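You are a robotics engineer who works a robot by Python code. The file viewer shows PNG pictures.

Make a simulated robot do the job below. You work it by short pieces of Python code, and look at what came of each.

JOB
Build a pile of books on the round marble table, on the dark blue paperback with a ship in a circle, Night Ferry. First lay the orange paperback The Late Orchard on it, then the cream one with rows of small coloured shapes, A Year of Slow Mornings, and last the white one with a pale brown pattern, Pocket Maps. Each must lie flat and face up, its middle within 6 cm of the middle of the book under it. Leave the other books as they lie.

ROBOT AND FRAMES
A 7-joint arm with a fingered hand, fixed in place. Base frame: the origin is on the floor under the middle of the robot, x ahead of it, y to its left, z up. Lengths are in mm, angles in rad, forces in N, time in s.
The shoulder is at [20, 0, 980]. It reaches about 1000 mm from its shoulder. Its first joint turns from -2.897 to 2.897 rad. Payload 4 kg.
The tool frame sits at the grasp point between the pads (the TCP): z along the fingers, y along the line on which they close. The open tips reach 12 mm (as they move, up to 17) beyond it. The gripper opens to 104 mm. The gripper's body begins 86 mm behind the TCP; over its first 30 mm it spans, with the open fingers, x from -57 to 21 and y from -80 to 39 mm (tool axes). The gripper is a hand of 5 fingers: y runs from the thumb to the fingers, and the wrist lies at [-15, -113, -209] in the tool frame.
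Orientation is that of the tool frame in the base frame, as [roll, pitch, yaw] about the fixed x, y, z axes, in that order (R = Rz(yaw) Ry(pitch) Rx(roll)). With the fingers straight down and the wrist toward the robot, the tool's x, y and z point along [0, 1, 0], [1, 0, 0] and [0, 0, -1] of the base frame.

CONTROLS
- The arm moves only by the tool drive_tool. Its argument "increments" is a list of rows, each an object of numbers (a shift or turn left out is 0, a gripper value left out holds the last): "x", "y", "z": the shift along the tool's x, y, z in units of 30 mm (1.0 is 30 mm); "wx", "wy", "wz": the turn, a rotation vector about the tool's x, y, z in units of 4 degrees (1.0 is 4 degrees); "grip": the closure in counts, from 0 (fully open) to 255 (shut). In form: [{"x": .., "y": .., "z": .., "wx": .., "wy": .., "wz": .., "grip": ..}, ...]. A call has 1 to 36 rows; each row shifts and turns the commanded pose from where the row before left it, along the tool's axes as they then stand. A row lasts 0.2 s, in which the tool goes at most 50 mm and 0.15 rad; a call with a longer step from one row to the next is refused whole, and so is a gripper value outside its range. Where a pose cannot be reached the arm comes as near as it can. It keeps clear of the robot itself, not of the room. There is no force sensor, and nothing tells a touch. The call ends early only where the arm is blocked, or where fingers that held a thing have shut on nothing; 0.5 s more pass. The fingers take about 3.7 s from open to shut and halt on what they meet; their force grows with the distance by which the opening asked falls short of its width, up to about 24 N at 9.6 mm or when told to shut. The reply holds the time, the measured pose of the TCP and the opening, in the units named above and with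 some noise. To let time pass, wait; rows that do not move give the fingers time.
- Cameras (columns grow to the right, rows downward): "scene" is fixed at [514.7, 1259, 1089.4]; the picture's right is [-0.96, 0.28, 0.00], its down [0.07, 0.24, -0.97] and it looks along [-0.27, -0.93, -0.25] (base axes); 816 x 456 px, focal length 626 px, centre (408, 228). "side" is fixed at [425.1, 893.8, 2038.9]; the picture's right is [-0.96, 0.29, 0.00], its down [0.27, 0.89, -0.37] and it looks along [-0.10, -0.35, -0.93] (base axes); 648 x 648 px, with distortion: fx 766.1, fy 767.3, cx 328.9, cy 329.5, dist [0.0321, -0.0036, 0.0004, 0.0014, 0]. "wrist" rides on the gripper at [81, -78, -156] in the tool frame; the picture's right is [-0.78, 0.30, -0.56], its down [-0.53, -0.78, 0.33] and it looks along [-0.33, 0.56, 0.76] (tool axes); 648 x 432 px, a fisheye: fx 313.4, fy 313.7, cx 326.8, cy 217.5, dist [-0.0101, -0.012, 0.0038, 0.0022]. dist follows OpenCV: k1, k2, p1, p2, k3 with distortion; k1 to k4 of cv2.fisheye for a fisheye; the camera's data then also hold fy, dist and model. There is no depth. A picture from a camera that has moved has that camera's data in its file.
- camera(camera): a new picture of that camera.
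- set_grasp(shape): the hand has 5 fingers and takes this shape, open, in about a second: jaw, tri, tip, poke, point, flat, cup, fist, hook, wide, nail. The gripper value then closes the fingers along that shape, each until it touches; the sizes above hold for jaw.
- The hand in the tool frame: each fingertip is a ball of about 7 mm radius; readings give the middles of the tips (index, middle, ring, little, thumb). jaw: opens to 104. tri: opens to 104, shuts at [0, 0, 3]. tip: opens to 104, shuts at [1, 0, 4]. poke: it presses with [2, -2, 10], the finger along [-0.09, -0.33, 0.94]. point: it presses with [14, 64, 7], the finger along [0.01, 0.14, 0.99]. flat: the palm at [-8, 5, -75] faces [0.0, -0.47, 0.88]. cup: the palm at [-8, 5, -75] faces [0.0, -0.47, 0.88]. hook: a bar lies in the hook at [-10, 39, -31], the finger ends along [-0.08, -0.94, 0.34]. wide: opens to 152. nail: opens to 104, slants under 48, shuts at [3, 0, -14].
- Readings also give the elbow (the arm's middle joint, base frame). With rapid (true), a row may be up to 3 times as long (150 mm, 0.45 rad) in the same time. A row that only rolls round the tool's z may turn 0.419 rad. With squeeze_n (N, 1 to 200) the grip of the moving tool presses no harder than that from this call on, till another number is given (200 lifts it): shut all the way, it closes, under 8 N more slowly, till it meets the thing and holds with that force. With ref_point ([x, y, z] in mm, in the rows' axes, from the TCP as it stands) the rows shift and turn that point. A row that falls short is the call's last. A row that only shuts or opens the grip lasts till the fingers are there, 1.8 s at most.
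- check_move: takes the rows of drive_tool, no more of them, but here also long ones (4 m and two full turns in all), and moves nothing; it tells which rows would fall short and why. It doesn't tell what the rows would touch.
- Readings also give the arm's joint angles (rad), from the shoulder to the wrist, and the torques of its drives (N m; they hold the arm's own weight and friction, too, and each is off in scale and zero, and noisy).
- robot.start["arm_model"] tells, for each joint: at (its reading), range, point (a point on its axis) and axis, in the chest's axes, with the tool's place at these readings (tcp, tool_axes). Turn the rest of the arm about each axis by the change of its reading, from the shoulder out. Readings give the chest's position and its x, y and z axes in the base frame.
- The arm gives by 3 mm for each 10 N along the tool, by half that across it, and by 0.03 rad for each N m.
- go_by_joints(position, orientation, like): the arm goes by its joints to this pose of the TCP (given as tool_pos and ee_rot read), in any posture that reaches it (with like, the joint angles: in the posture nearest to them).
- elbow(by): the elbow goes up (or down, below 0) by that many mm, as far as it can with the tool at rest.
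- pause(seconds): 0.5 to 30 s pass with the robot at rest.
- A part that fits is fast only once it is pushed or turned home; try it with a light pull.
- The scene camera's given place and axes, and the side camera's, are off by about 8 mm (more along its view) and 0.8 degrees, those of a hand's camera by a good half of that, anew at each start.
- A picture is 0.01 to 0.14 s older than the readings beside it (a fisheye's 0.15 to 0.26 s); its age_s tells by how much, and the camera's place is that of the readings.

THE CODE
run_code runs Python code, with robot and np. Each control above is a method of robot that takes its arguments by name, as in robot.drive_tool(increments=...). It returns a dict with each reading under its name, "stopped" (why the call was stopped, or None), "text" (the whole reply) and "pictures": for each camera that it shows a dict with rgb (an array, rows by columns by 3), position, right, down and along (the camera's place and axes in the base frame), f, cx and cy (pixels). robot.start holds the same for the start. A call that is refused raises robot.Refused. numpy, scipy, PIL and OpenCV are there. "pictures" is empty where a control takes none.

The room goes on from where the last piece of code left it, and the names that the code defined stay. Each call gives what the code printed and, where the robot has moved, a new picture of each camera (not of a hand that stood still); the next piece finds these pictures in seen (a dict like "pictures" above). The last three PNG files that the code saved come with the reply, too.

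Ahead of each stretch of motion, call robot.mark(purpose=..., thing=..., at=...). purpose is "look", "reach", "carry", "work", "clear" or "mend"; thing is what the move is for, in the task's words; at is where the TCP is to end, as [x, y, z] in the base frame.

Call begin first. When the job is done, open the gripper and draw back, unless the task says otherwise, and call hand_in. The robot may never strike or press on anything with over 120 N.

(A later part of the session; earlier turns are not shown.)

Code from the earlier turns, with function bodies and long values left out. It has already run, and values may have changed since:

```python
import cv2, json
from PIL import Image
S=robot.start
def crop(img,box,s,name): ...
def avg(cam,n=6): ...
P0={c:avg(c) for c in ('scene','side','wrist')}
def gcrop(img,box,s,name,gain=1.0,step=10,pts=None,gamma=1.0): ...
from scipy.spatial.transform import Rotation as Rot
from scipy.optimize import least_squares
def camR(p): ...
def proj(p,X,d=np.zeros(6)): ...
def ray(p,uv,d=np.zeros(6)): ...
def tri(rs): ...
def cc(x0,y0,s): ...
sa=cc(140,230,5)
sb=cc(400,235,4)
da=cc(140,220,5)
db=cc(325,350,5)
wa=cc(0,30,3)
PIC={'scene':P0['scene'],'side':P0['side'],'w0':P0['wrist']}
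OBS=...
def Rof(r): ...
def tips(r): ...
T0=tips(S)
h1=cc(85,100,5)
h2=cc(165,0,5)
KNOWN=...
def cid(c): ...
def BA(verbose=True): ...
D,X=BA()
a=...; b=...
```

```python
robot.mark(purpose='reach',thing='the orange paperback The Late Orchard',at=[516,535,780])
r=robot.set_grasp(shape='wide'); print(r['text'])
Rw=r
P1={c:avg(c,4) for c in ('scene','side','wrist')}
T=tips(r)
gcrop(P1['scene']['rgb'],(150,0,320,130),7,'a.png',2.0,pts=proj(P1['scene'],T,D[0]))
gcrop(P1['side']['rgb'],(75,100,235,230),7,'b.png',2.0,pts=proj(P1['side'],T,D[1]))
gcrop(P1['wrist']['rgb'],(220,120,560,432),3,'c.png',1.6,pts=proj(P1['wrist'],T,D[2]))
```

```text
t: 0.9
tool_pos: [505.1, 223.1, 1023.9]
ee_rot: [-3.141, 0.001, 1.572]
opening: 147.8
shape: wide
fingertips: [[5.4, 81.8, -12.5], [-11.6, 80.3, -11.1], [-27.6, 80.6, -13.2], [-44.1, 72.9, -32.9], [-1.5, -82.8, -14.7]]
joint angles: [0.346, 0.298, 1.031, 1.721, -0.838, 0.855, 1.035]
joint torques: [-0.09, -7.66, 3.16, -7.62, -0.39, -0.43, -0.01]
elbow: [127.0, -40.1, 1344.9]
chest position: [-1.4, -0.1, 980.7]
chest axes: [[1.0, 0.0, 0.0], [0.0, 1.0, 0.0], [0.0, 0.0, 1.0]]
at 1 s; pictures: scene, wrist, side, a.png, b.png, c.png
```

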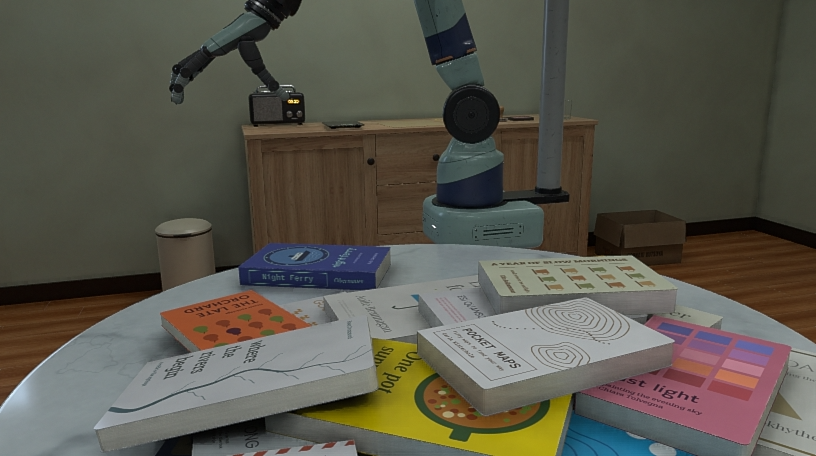

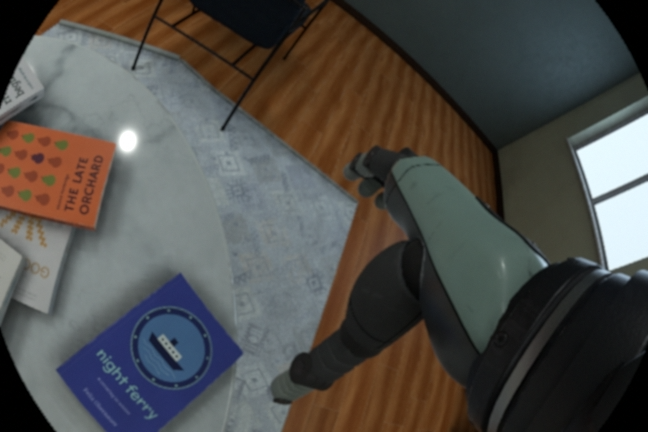

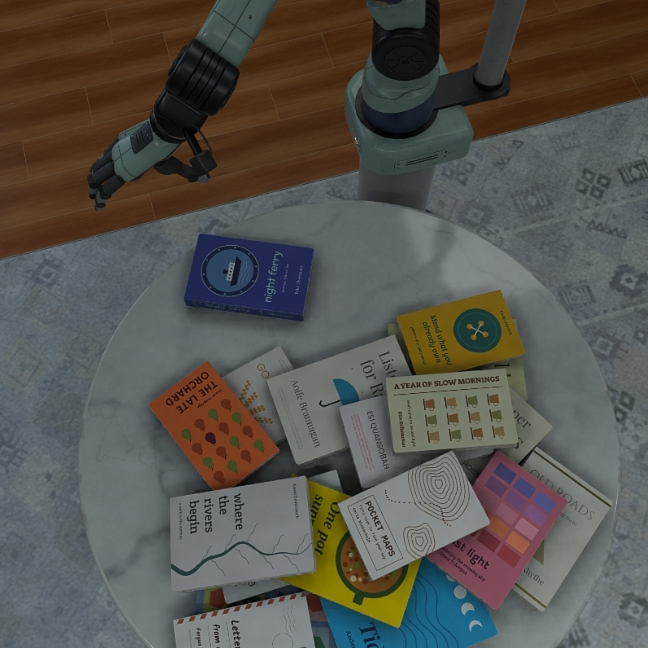

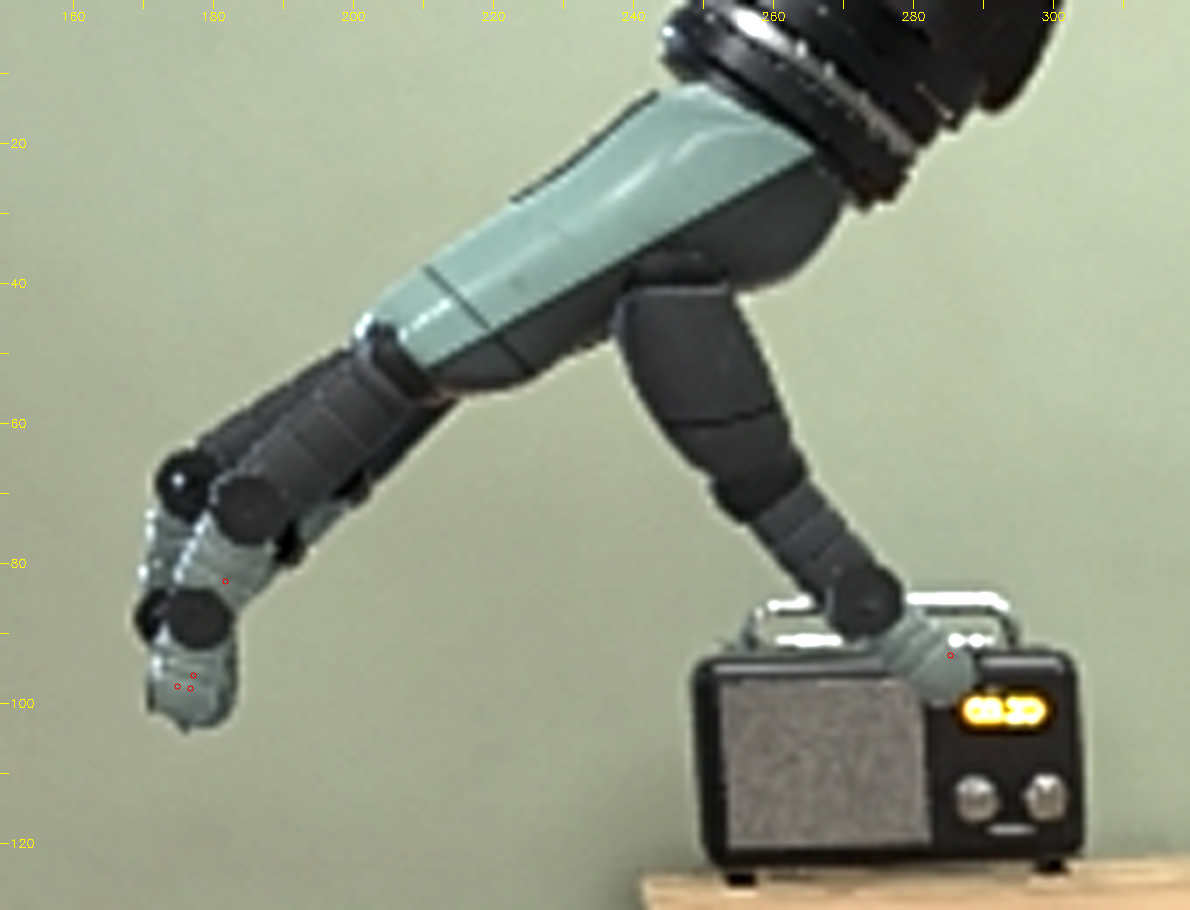

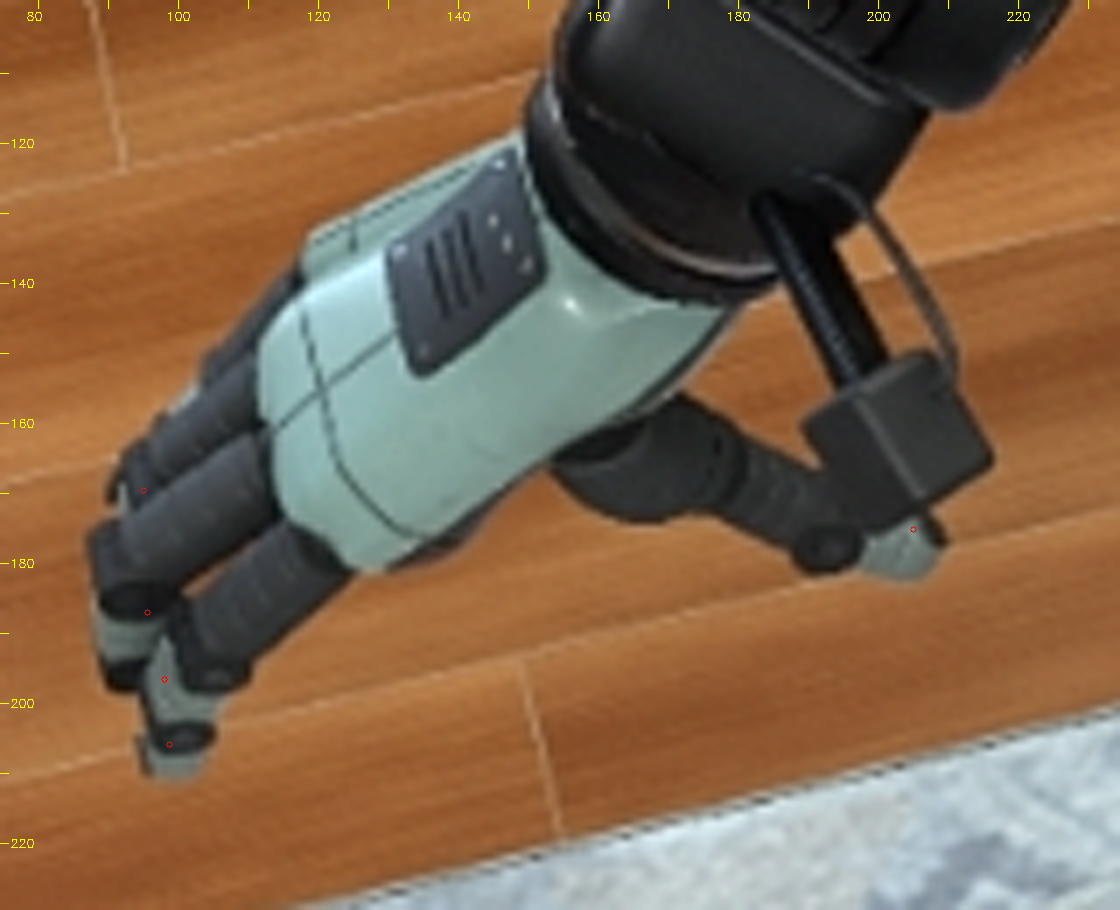

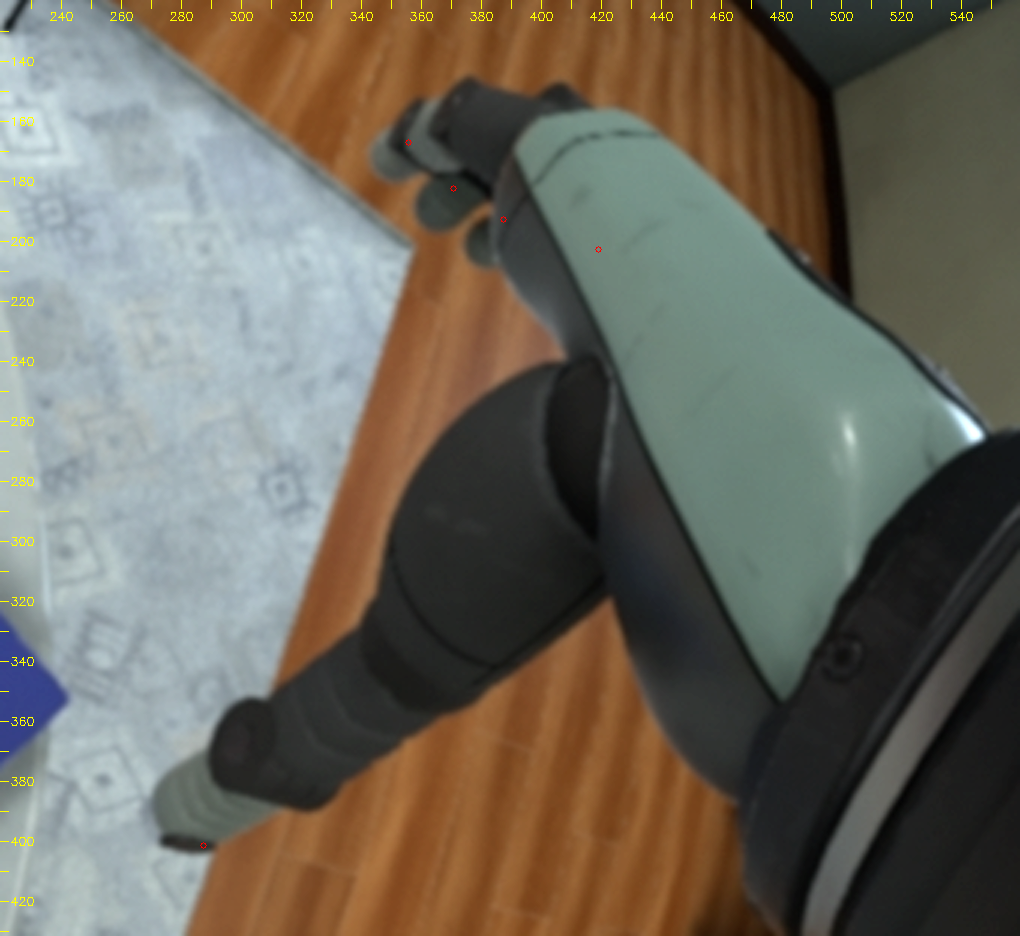

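```python
def onz(p,uv,z,d):
    c,v=ray(p,uv,d); return c+v*(z-c[2])/v[2]
OC=onz(P0['side'],da(698,1155),787.7,D[1]); print('OC',OC,np.linalg.norm(OC-X['O_A']))
def drop(p,d,top,uv):
    hs=np.arange(0,60,.1); e=np.linalg.norm(proj(p,top-np.outer(hs,[0,0,1]),d)-uv,axis=1); return hs[e.argmin()],e.min()
print('orange th',drop(P0['scene'],D[0],X['O_B'],sa(108,479)))
print('year th',drop(P0['scene'],D[0],X['Y_fr'],sb(1100,311)))
print('pocket th',drop(P0['scene'],D[0],X['P_f'],sb(335,727)),drop(P0['scene'],D[0],X['P_r'],sb(1090,522)))
def topview(p,d,z,name,box=(-100,700,100,950),s=1.3,gain=1.5,pts=None):
    x0,x1,y0,y1=box
    xs=np.arange(x1,x0,-1/s); ys=np.arange(y0,y1,1/s)
    XX,YY=np.meshgrid(xs,ys); uv=proj(p,np.c_[XX.ravel(),YY.ravel(),np.full(XX.size,z)],d).reshape(*XX.shape,2).astype(np.float32)
    im=np.clip(cv2.remap(p['rgb'],uv[...,0],uv[...,1],cv2.INTER_CUBIC)*gain,0,255).astype(np.uint8)
    for x in range((x0//50+1)*50,x1,50):
        cv2.putText(im,str(x),(int((x1-x)*s)-12,12),0,0.4,(255,255,0),1)
        for y in range((y0//50+1)*50,y1,50): cv2.drawMarker(im,(int((x1-x)*s),int((y-y0)*s)),(255,255,0),0,5)
    for y in range((y0//50+1)*50,y1,50): cv2.putText(im,str(y),(0,int((y-y0)*s)+4),0,0.4,(255,255,0),1)
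    if pts is not None:
        for q in pts: cv2.circle(im,(int((x1-q[0])*s),int((q[1]-y0)*s)),3,(255,0,0),1)
    Image.fromarray(im).save(name); return im
topview(P0['side'],D[1],812,'a.png')
gcrop(P0['scene']['rgb'],(80,300,420,456),4,'b.png',1.4,gamma=0.7)
gcrop(P1['wrist']['rgb'],(0,50,130,180),8,'c.png',1.4,gamma=0.7)

CMD={'p':np.array(Rw['tool_pos'],float),'R':Rof(Rw)}
def Rdown(deg):
    a=np.radians(deg); y=np.array([np.cos(a),np.sin(a),0]); z=np.array([0,0,-1.]); return np.c_[np.cross(y,z),y,z]
def plan(wps,v=40,w=0.12,rnd=30,acc=12,vend=4,start=None):
    """wps: list of (p,R[,vmax]); returns poses, one per row, on a rounded path"""
    st=start or (CMD['p'],CMD['R'])
    Ps=[np.array(st[0],float)];Qs=[Rot.from_matrix(st[1])];Vs=[v]
    ds=0.5
    for wp in wps:
        p=np.array(wp[0],float);q=Rot.from_matrix(wp[1]);vm=wp[2] if len(wp)>2 else v
        p0,q0=Ps[-1],Qs[-1]; rv=(q0.inv()*q).as_rotvec()
        L=max(np.linalg.norm(p-p0),np.linalg.norm(rv)/w*v); n=max(1,int(round(L/ds)))
        for i in range(1,n+1):
            Ps.append(p0+(p-p0)*i/n);Qs.append(q0*Rot.from_rotvec(rv*i/n));Vs.append(vm)
    Ps=np.array(Ps);Q=np.array([q.as_quat() for q in Qs])
    for i in range(1,len(Q)):
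        if Q[i]@Q[i-1]<0:Q[i]*=-1
    A=np.c_[Ps,Q];N=len(A);C=np.vstack([np.zeros(7),np.cumsum(A,0)]);B=A.copy()
    for i in range(N):
        h=int(min(rnd/ds,0.6*i,0.6*(N-1-i))); B[i]=(C[i+h+1]-C[i-h])/(2*h+1)
    V=np.array(Vs,float);V[0]=min(V[0],vend);V[-1]=min(V[-1],vend)
    for i in range(1,N):V[i]=min(V[i],np.sqrt(V[i-1]**2+2*acc*ds))
    for i in range(N-2,-1,-1):V[i]=min(V[i],np.sqrt(V[i+1]**2+2*acc*ds))
    t=np.r_[0,np.cumsum(ds/((V[1:]+V[:-1])/2))];n=max(1,int(np.ceil(t[-1])))
    out=[]
    for k in range(1,n+1):
        b=np.array([np.interp(t[-1]*k/n,t,B[:,j]) for j in range(7)]); out.append((b[:3],Rot.from_quat(b[3:]).as_matrix()))
    return out
def torows(poses,grip=None,start=None):
    p,R=start or (CMD['p'],CMD['R']); rows=[]
    for i,(q,Rq) in enumerate(poses):
        d=R.T@(q-p)/30; w=np.degrees(Rot.from_matrix(R.T@Rq).as_rotvec())/4
        row=dict(zip(('x','y','z','wx','wy','wz'),[float(a) for a in np.r_[d,w]]))
        if grip is not None:
            g=grip[i] if hasattr(grip,'__len__') else grip
            if g is not None: row['grip']=float(g)
        rows.append(row); p,R=q,Rq
    return rows
LOG=[]
def run(poses,grip=None,**kw):
    r=robot.drive_tool(increments=torows(poses,grip),**kw)
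    CMD['p'],CMD['R']=poses[-1]; LOG.append(r)
    print('rows',len(poses),'t',r['t'],'stopped',r['stopped'],'pos',r['tool_pos'],'err',(np.array(r['tool_pos'])-CMD['p']).round(1),'rot err',np.degrees(Rot.from_matrix(CMD['R'].T@Rof(r)).as_rotvec()).round(2),'open',r['opening'])
    print(' tips',r['fingertips']);print(' q',r['joint angles'],'tau',r['joint torques'],'elbow',r['elbow'])
    return r
def check(poses): 
    r=robot.check_move(increments=torows(poses)); print(r['text']); return r
Oc=(X['O_B']+OC)/2; ul=OC-X['O_A']; uw=X['O_B']-X['O_A']
print(Oc,np.degrees(np.arctan2(ul[1],ul[0]))-90,np.degrees(np.arctan2(uw[1],uw[0])))
```

```text
OC [421.708 604.414 787.7  ] 204.3310268451865
orange th (np.float64(17.3), np.float64(0.18090329490093984))
year th (np.float64(28.5), np.float64(0.5371840725156704))
pocket th (np.float64(23.900000000000002), np.float64(0.5636949019099732)) (np.float64(23.900000000000002), np.float64(0.5194947750052233))
[517.767 535.196 787.382] 22.931092092279457 23.853666867951972
at 1 s; pictures: a.png, b.png, c.png
```

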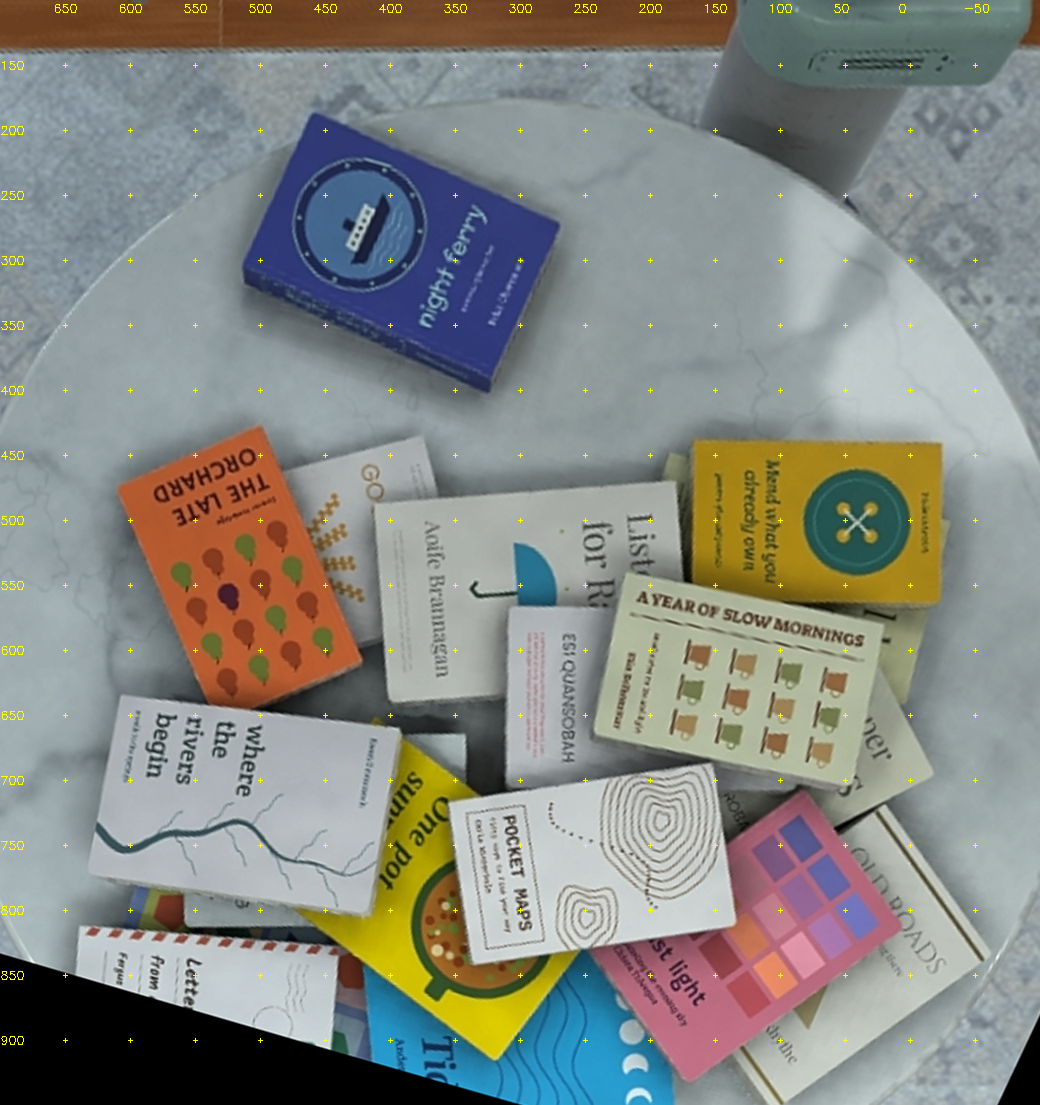

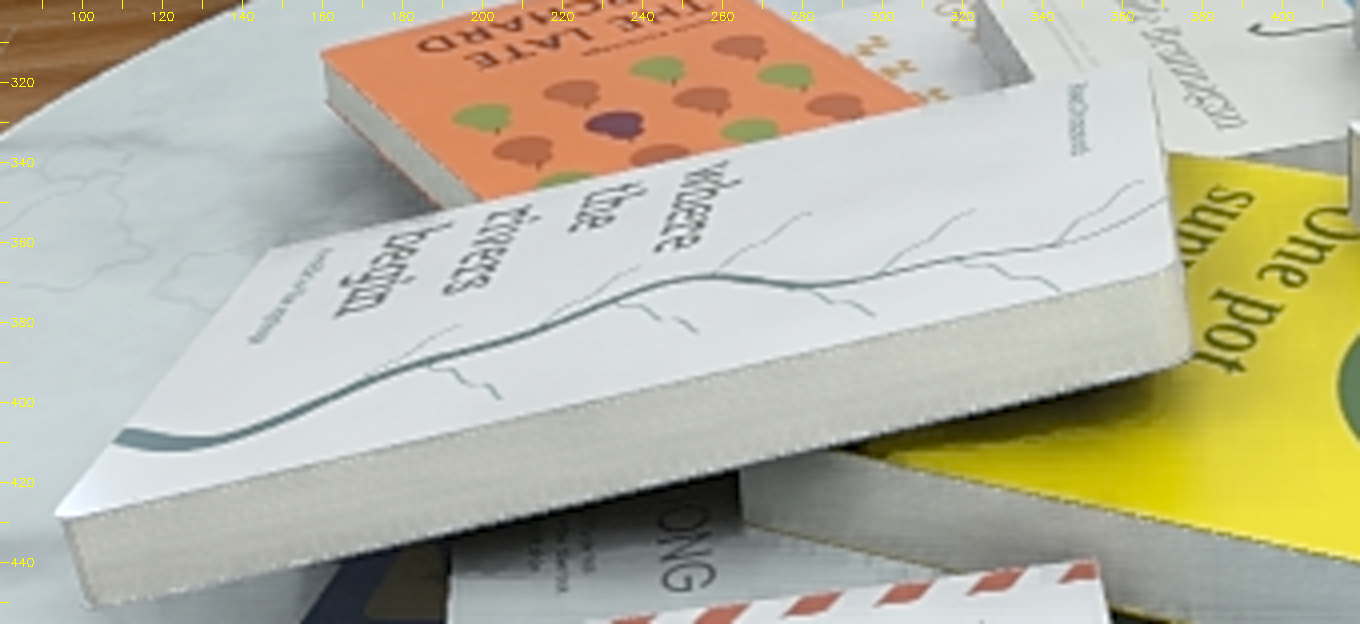

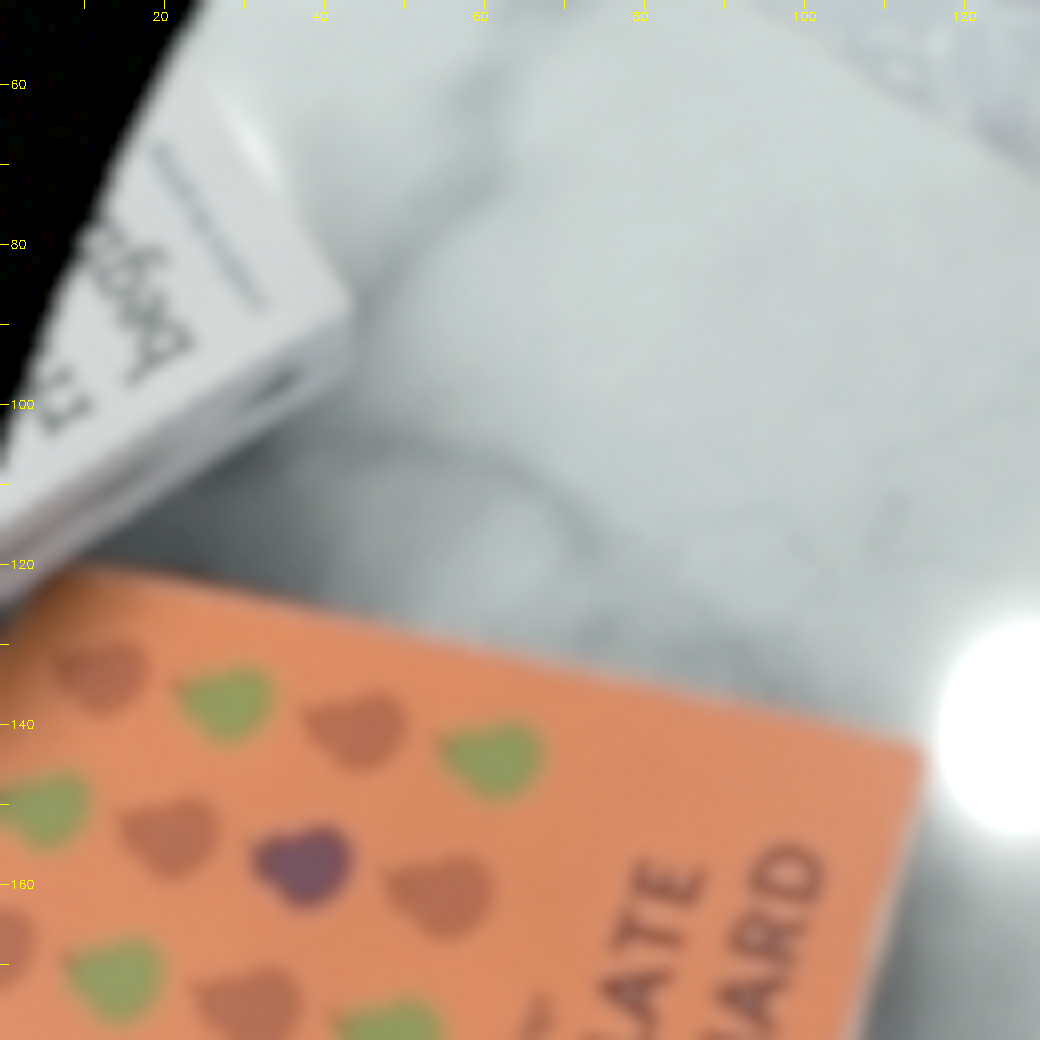

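```python
AM=S['arm_model']
def fk(q):
    R=np.eye(3);t=np.zeros(3);pts=[];axs=[]
    for i in range(7):
        a=np.array(AM['axis'][i]);a/=np.linalg.norm(a);p=np.array(AM['point'][i])
        pts.append(R@p+t);axs.append(R@a)
        Ri=Rot.from_rotvec(a*(q[i]-AM['at'][i])).as_matrix(); t=t+R@(p-Ri@p); R=R@Ri
    o=np.array([0,0,980.])
    return R@np.array(AM['tcp'])+t+o, R@np.array(AM['tool_axes']).T, np.array(pts)+o, np.array(axs)
print(fk(Rw['joint angles'])[0])
RO=Rdown(23.3)
GO_=np.array([Oc[0],Oc[1],772.])+RO[:,0]*3
hover=GO_+[0,0,40]
ps=plan([(GO_+[0,-10,95],RO),(hover,RO)])
check(ps+[(GO_,RO)])
NFc=np.mean([X[k] for k in('NF_bl','NF_br','NF_fl','NF_fr')],0); RN=Rdown(65.7)
print(NFc,len(ps))
check([(hover,RO),(GO_,RO),(GO_+[0,-30,40],RO),(NFc+[0,0,40],RN),(NFc,RN),(NFc+[0,0,90],RN),(np.array([139,628,870.]),Rdown(78.5)),(np.array([139,628,820.]),Rdown(78.5)),(NFc+[0,0,90],RN),(np.array([248,767,870.]),Rdown(98)),(np.array([248,767,818.]),Rdown(98))]);
```

```text
[ 505.692  223.359 1022.963]
every row is in reach
fingertips at the last pose, as now bent (base frame): [[591.0, 577.0, 785.0], [596.0, 560.0, 783.0], [602.0, 545.0, 785.0], [602.0, 527.0, 805.0], [442.0, 505.0, 786.0]]
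[390.208 272.255 780.913] 13
every row is in reach
fingertips at the last pose, as now bent (base frame): [[232.0, 849.0, 831.0], [250.0, 849.0, 829.0], [266.0, 851.0, 831.0], [283.0, 847.0, 851.0], [262.0, 686.0, 832.0]]
at 1 s; pictures: scene, wrist, side
```

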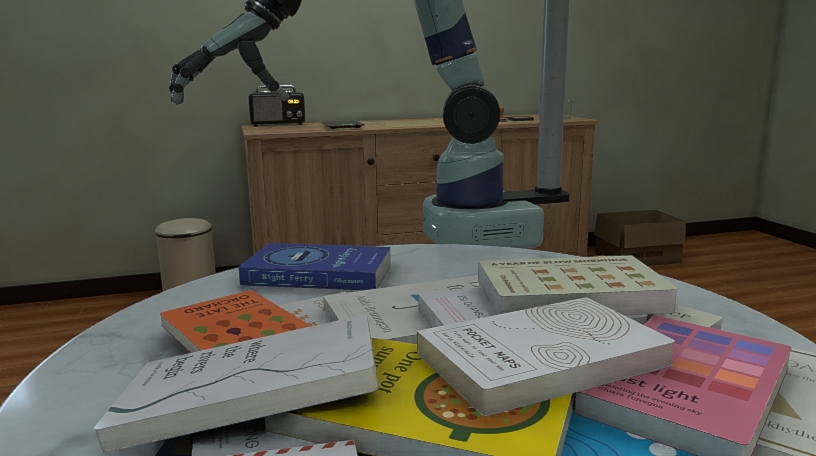

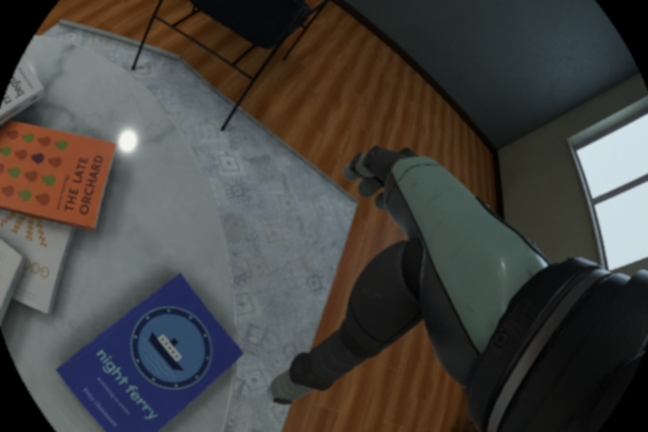

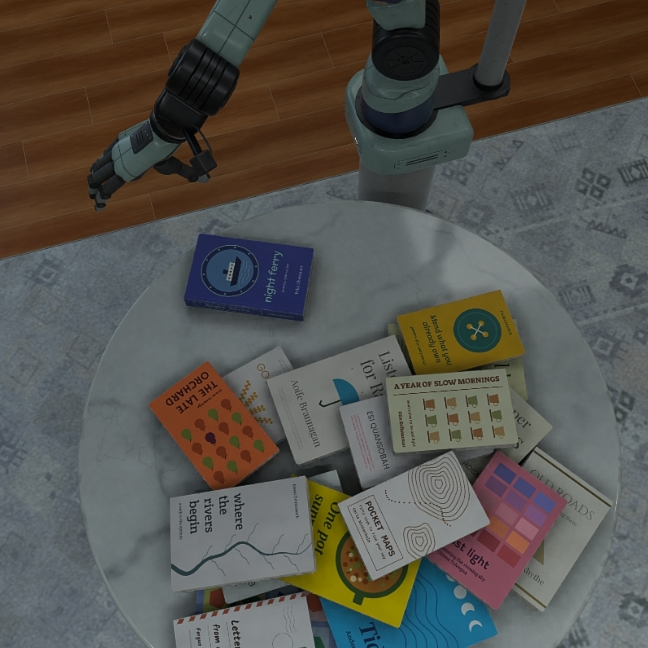

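```python
GO_=np.array([Oc[0],Oc[1],772.])+RO[:,0]*3-RO[:,1]*3
hover=GO_+[0,0,33]
robot.mark(purpose='reach',thing='the orange paperback The Late Orchard',at=GO_.tolist())
r=run(plan([(GO_+[0,-15,85],RO),(hover,RO)]))
P2={c:avg(c,4) for c in ('scene','side','wrist')};R2=r
T=tips(r)
gcrop(P2['scene']['rgb'],(130,170,370,370),5,'a.png',1.6,pts=proj(P2['scene'],T,D[0]))
gcrop(P2['side']['rgb'],(130,330,310,500),6,'b.png',1.8,pts=proj(P2['side'],T,D[1]))
gcrop(P2['wrist']['rgb'],(0,0,648,432),2,'c.png',1.3,pts=proj(P2['wrist'],np.vstack([T,[X[k] for k in X if k[0] in 'OrAG'],OC]),D[2]))
```

```text
rows 13 t 4.0 stopped None pos [514.9, 537.9, 803.3] err [ 1.1  1.1 -1.7] rot err [-0.26  0.17  0.2 ] open 151.1
 tips [[6.1, 83.0, -13.9], [-10.9, 83.3, -13.5], [-27.6, 84.2, -17.3], [-44.4, 76.2, -36.0], [-0.2, -84.4, -15.6]]
 q [-0.473, 1.044, 0.763, 1.22, -1.401, 0.81, 1.26] tau [-0.38, -16.45, 6.89, -5.9, -0.46, -0.32, 0.02] elbow [312.7, 151.6, 1172.2]
at 4 s; pictures: scene, wrist, side, a.png, b.png, c.png
```

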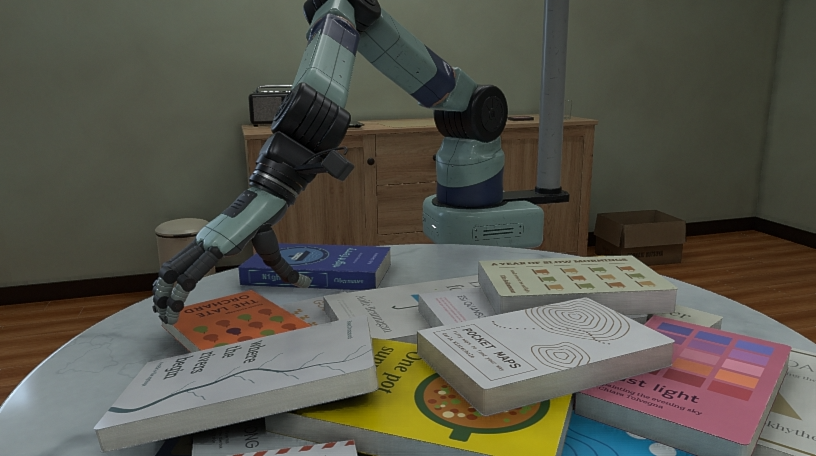

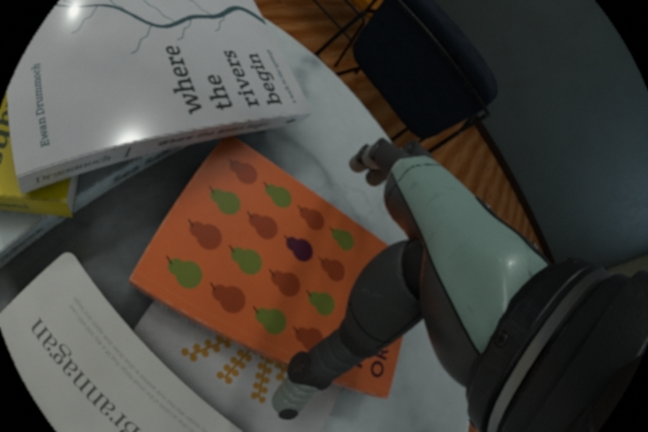

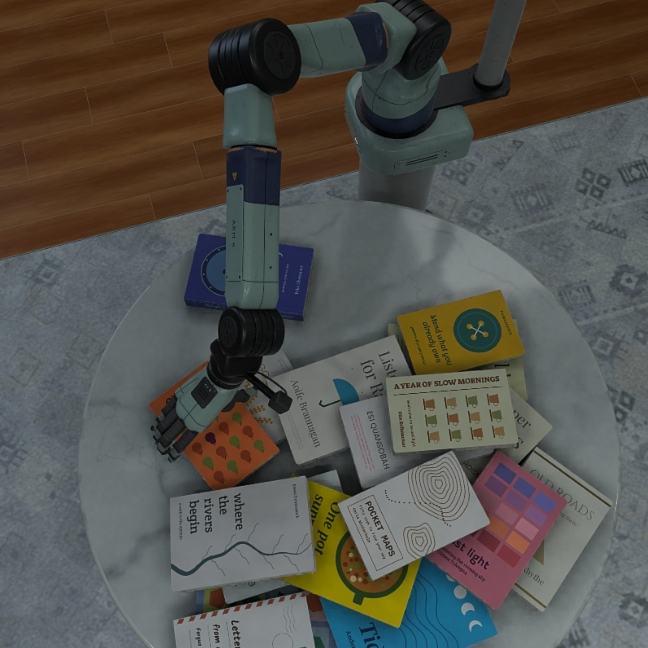

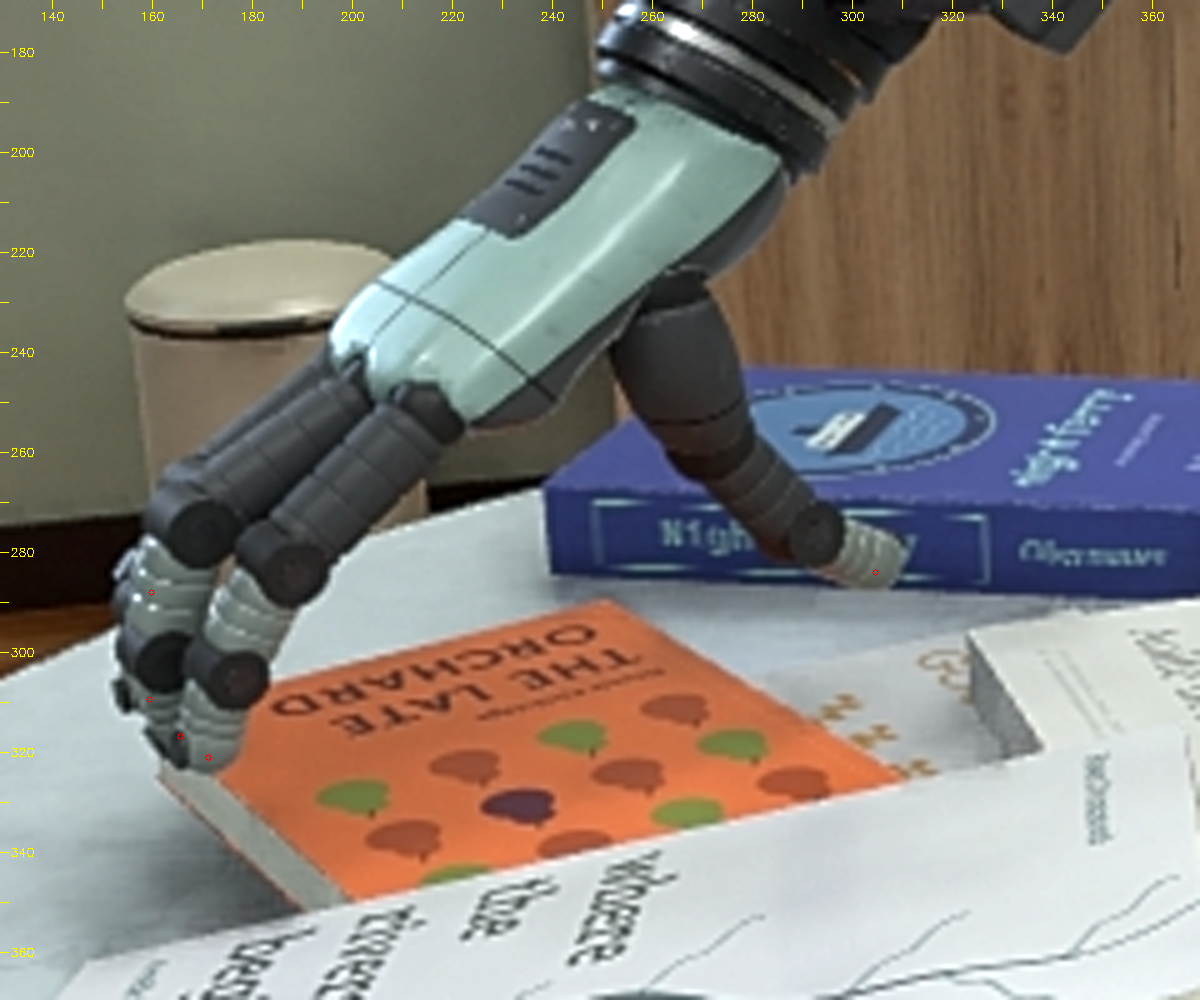

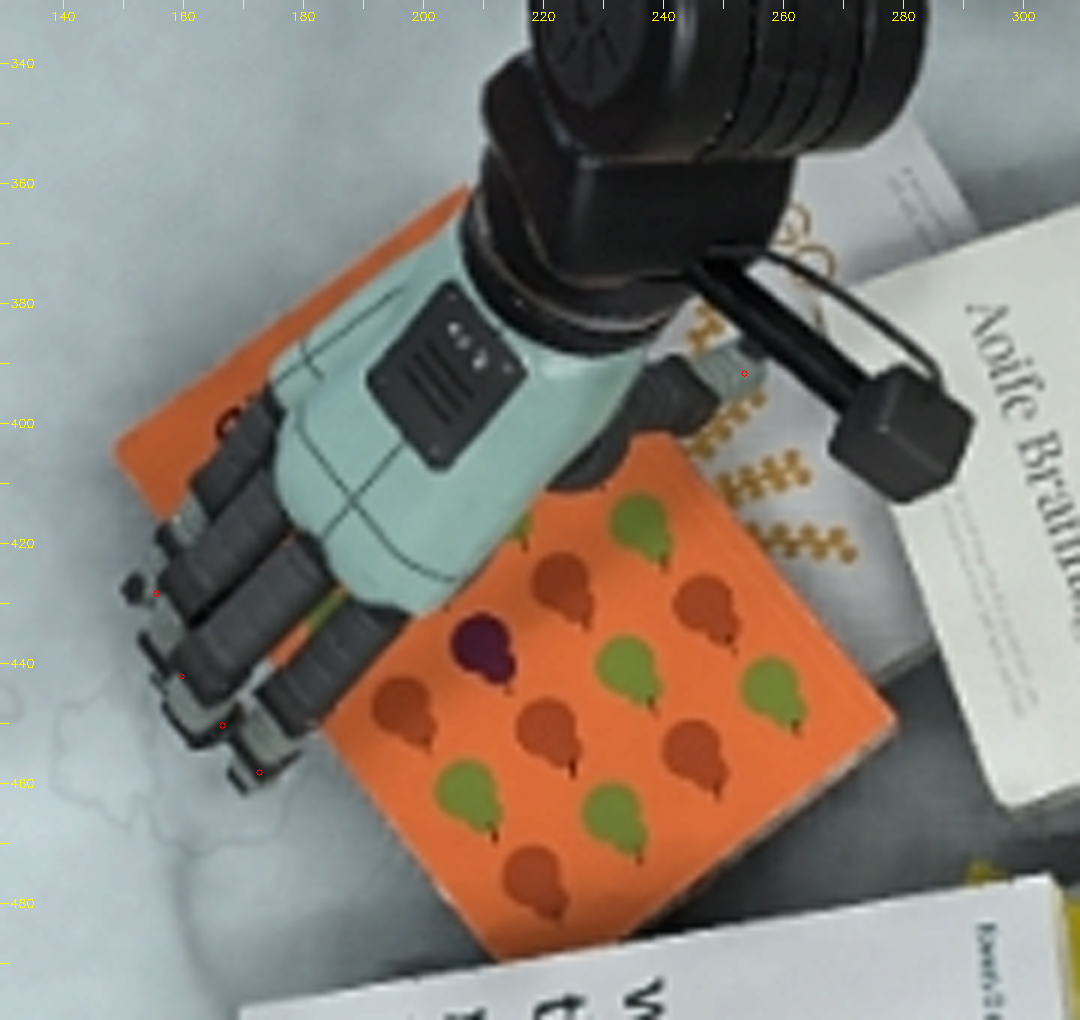

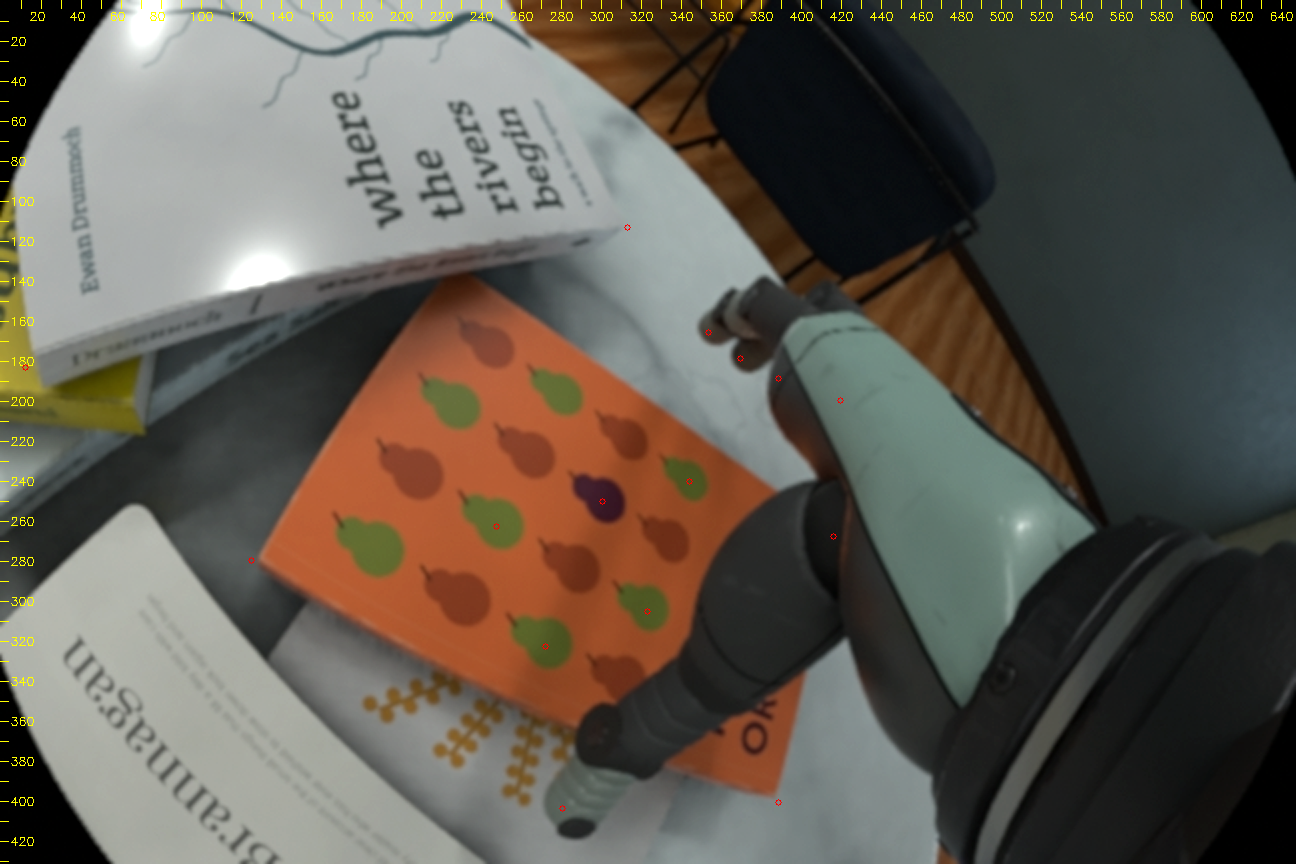

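```python
PIC['w2']=P2['wrist']; wc=cc(0,0,2)
for k,uv in {'O_A':(777,795),'O_p':(601,499),'O_g1':(644,606),'O_g2':(544,641),'O_g3':(686,479),'O_g4':(495,522),'riv2':(622,229),'riv1':(34,356)}.items(): OBS[k]['w2']=wc(*uv)
OBS['O_C']={'side':da(698,1155),'w2':wc(258,558)}
OBS['wheat1']={'side':da(657,1012),'w2':wc(371,704)}
e1=cc(130,170,5);e2=cc(130,330,6);T2=tips(R2)
KNOWN+=[('scene',T2[4],e1(875,560),1.0),('scene',T2[0],e1(210,742),1.0),('side',T2[4],e2(740,370),1.0),('w2',T2[4],wc(574,806),2.5),('w2',T2[0],wc(716,326),2.5),('w2',T2[1],wc(748,354),2.5)]
D,X=BA()
for a,b in [('O_A','O_B'),('O_A','O_C'),('Y_bl','Y_fl'),('Y_br','Y_fr'),('P_l','P_f'),('P_t','P_r')]: print(a,b,np.linalg.norm(X[a]-X[b]).round(1))
def totool(r,P): return (np.array(P)-r['tool_pos'])@Rof(r)
# thumb joints, wide
for nm,obs in {'IP':[(P2['scene'],e1(818,533),0),(P2['side'],e2(697,405),1),(P2['wrist'],wc(597,735),2)],
 'MCP':[(P2['scene'],e1(712,450),0),(P2['wrist'],wc(735,650),2)],
 'iDIP':[(P2['scene'],e1(238,685),0),(P2['wrist'],wc(725,305),2)],
 'iPIP':[(P2['scene'],e1(295,572),0),(P2['wrist'],wc(752,298),2)]}.items():
    print(nm,totool(R2,tri([ray(p,uv,D[i]) for p,uv,i in obs])))
for nm,obs in {'IP':[(P0['scene'],h2(507,460),0),(P0['side'],h1(505,420),1)],'MCP':[(P0['scene'],h2(460,352),0),(P0['side'],h1(455,365),1)]}.items():
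    print('jaw',nm,totool(S,tri([ray(p,uv,D[i]) for p,uv,i in obs])))
```

```text
cost 21.894112459894515
[[ -0.667   6.966   6.914  -0.003  -0.011   0.006]
 [  0.249   1.684  -5.546   0.      0.002  -0.007]
 [  1.534   2.895 -10.203  -0.004   0.008   0.003]]
NF_bl [460.2 166.8 778.9] [1.1 1.4 1.3] [0.5, 0.3, 0.3]
NF_br [263.2 256.3 778.8] [1.2 1.7 1.4] [0.2, 0.2]
NF_fl [515.4 288.4 778.4] [0.9 1.3 1.2] [0.3, 0.1, 0.3]
NF_fr [317.9 378.2 778.8] [0.9 1.2 1.2] [0.2, 0.2, 0.8]
NF_flb [516.1 289.5 749.8] [1.  1.8 1.5] [0.4, 0.4]
NF_frb [318.  379.8 751.5] [1.  1.6 1.6] [0.0, 0.1]
O_A [501.2 417.  784.8] [0.7 1.2 1. ] [0.2, 0.3, 0.5, 0.5]
O_B [614.2 466.8 784. ] [0.8 1.3 1.1] [0.2, 0.2, 0.6]
O_p [526.4 552.4 784.2] [0.7 1.  1. ] [0.1, 0.1, 0.5, 0.2]
O_g1 [512.8 513.9 784.3] [0.7 1.  1. ] [0.2, 0.3, 0.5, 0.3]
O_g2 [475.7 531.1 784.5] [0.7 1.  1.1] [0.2, 0.3, 0.5, 0.3]
O_g3 [563.4 535.5 784.3] [0.8 1.1 1. ] [0.0, 0.3, 0.5, 0.2]
O_g4 [488.7 569.8 784.8] [0.7 1.  1. ] [0.1, 0.5, 0.1, 0.3]
Aoife [411.2 480.6 787.6] [0.8 1.2 1.1] [0.1, 0.2, 0.3]
riv1 [392.6 666.7 832.8] [0.8 1.1 1.1] [0.2, 0.6, 0.6]
riv2 [609.9 633.1 796. ] [0.9 1.1 1. ] [0.4, 0.2, 0.3, 0.9]
GO [372.6 418.9 765.7] [1.  1.2 2.6] [0.2, 0.3]
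Y_bl [222.2 549.8 839.3] [1.1 1.5 1.6] [0.2, 0.3]
Y_br [ 26.5 590.2 840.1] [1.6 1.8 2.1] [0.4, 0.5]
Y_fr [ 52.6 710.8 840.1] [1.6 1.7 2.1] [0.1, 0.2]
Y_fl [247.4 672.  839. ] [1.1 1.4 1.6] [0.0, 0.0]
P_l [355.3 722.1 833.6] [1.  1.3 1.4] [0.2, 0.3]
P_t [156.6 693.3 835.3] [1.3 1.5 1.8] [0.1, 0.2]
P_r [138.9 816.4 835.6] [1.5 1.6 2. ] [0.1, 0.2]
P_f [338.5 846.2 835.6] [1.2 1.4 1.6] [0.1, 0.1]
P_c1 [194.4 737.5 835.8] [1.3 1.5 1.8] [0.1, 0.2]
P_c2 [252.2 811.4 835.6] [1.2 1.4 1.7] [0.1, 0.2]
ESI [307.1 568.7 810.8] [0.9 1.4 1.4] [0.0, 0.1]
O_C [421.5 605.1 780.8] [0.8 1.  2.9] [0.2, 0.2]
wheat1 [422.1 551.1 770. ] [0.9 1.5 7.1] [0.1, 0.1]
O_A O_B 123.5
O_A O_C 204.3
Y_bl Y_fl 124.7
Y_br Y_fr 123.3
P_l P_f 125.2
P_t P_r 124.3
IP [  5.28  -66.567 -28.15 ]
MCP [ -3.837 -41.824 -54.203]
iDIP [ 13.355  78.995 -29.286]
iPIP [ 15.727  64.691 -51.46 ]
jaw IP [  7.114 -52.142 -17.434]
jaw MCP [  6.3   -41.536 -50.205]
at 4 s; pictures: none, as the robot has not moved
```

```python
def Rx(deg): return Rot.from_euler('x',deg,degrees=True).as_matrix()
def Ry(deg): return Rot.from_euler('y',deg,degrees=True).as_matrix()
Oc=(X['O_B']+X['O_C'])/2; Oc[2]=784.4
RG=RO@Rx(6.5)
G=np.array([Oc[0],Oc[1],773.3])+RO[:,0]*2.5-RO[:,1]*11
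print(Oc,G)
ps=plan([(G,RG)],v=10,w=0.04,acc=4,vend=3)
r=run(ps)
def inbook(r,c,R): 
    t=(tips(r)-c)@R; return t.round(1)
print(inbook(r,Oc,RO))
r=run([ps[-1]],grip=27)
print(inbook(r,Oc,RO))
def look(n=3):
    robot.camera(camera='scene')
    return {c:avg(c,n) for c in ('scene','side','wrist')}
P3=look();T=tips(r)
gcrop(P3['scene']['rgb'],(130,190,370,390),5,'a.png',1.6,pts=proj(P3['scene'],np.vstack([T,X['O_A'],X['O_B'],X['O_p']]),D[0]))
gcrop(P3['wrist']['rgb'],(0,0,648,432),2,'c.png',1.3,pts=proj(P3['wrist'],np.vstack([T,[X[k] for k in X if k[0] in 'OrAG']]),D[2]))
```

```text
[517.849 535.952 784.4  ] [506.757 533.897 773.3  ]
rows 5 t 5.5 stopped None pos [507.4, 534.6, 773.2] err [ 0.6  0.7 -0.1] rot err [-0.05  0.01  0.08] open 151.1
 tips [[6.1, 83.0, -13.9], [-10.9, 83.3, -13.5], [-27.6, 84.2, -17.3], [-44.4, 76.2, -36.0], [-0.2, -84.4, -15.6]]
 q [-0.469, 1.119, 0.792, 1.152, -1.3, 0.864, 1.14] tau [-0.25, -17.17, 7.24, -5.04, -0.42, -0.3, 0.03] elbow [323.1, 156.1, 1144.9]
[[  8.9  73.9   6.7]
 [ -8.1  74.1   7.1]
 [-24.8  75.4   3.5]
 [-41.6  69.6 -16. ]
 [  2.8 -92.2 -13.8]]
rows 1 t 7.4 stopped None pos [508.0, 534.4, 773.5] err [1.2 0.5 0.2] rot err [-0.22  0.11 -0.04] open 129.2
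 tips [[5.5, 71.8, -5.8], [-10.8, 71.4, -4.2], [-26.6, 72.6, -7.1], [-43.6, 63.6, -25.0], [0.0, -70.7, -6.1]]
 q [-0.469, 1.117, 0.791, 1.154, -1.304, 0.86, 1.145] tau [-0.19, -16.02, 7.49, -4.42, 0.06, -0.02, -0.1] elbow [325.3, 152.2, 1145.0]
[[  8.   62.3  13. ]
 [ -8.3  61.8  14.6]
 [-24.1  63.3  11.8]
 [-41.1  56.3  -6.9]
 [  2.4 -79.3  -2.9]]
at 8 s; pictures: scene, wrist, side, a.png, c.png
```

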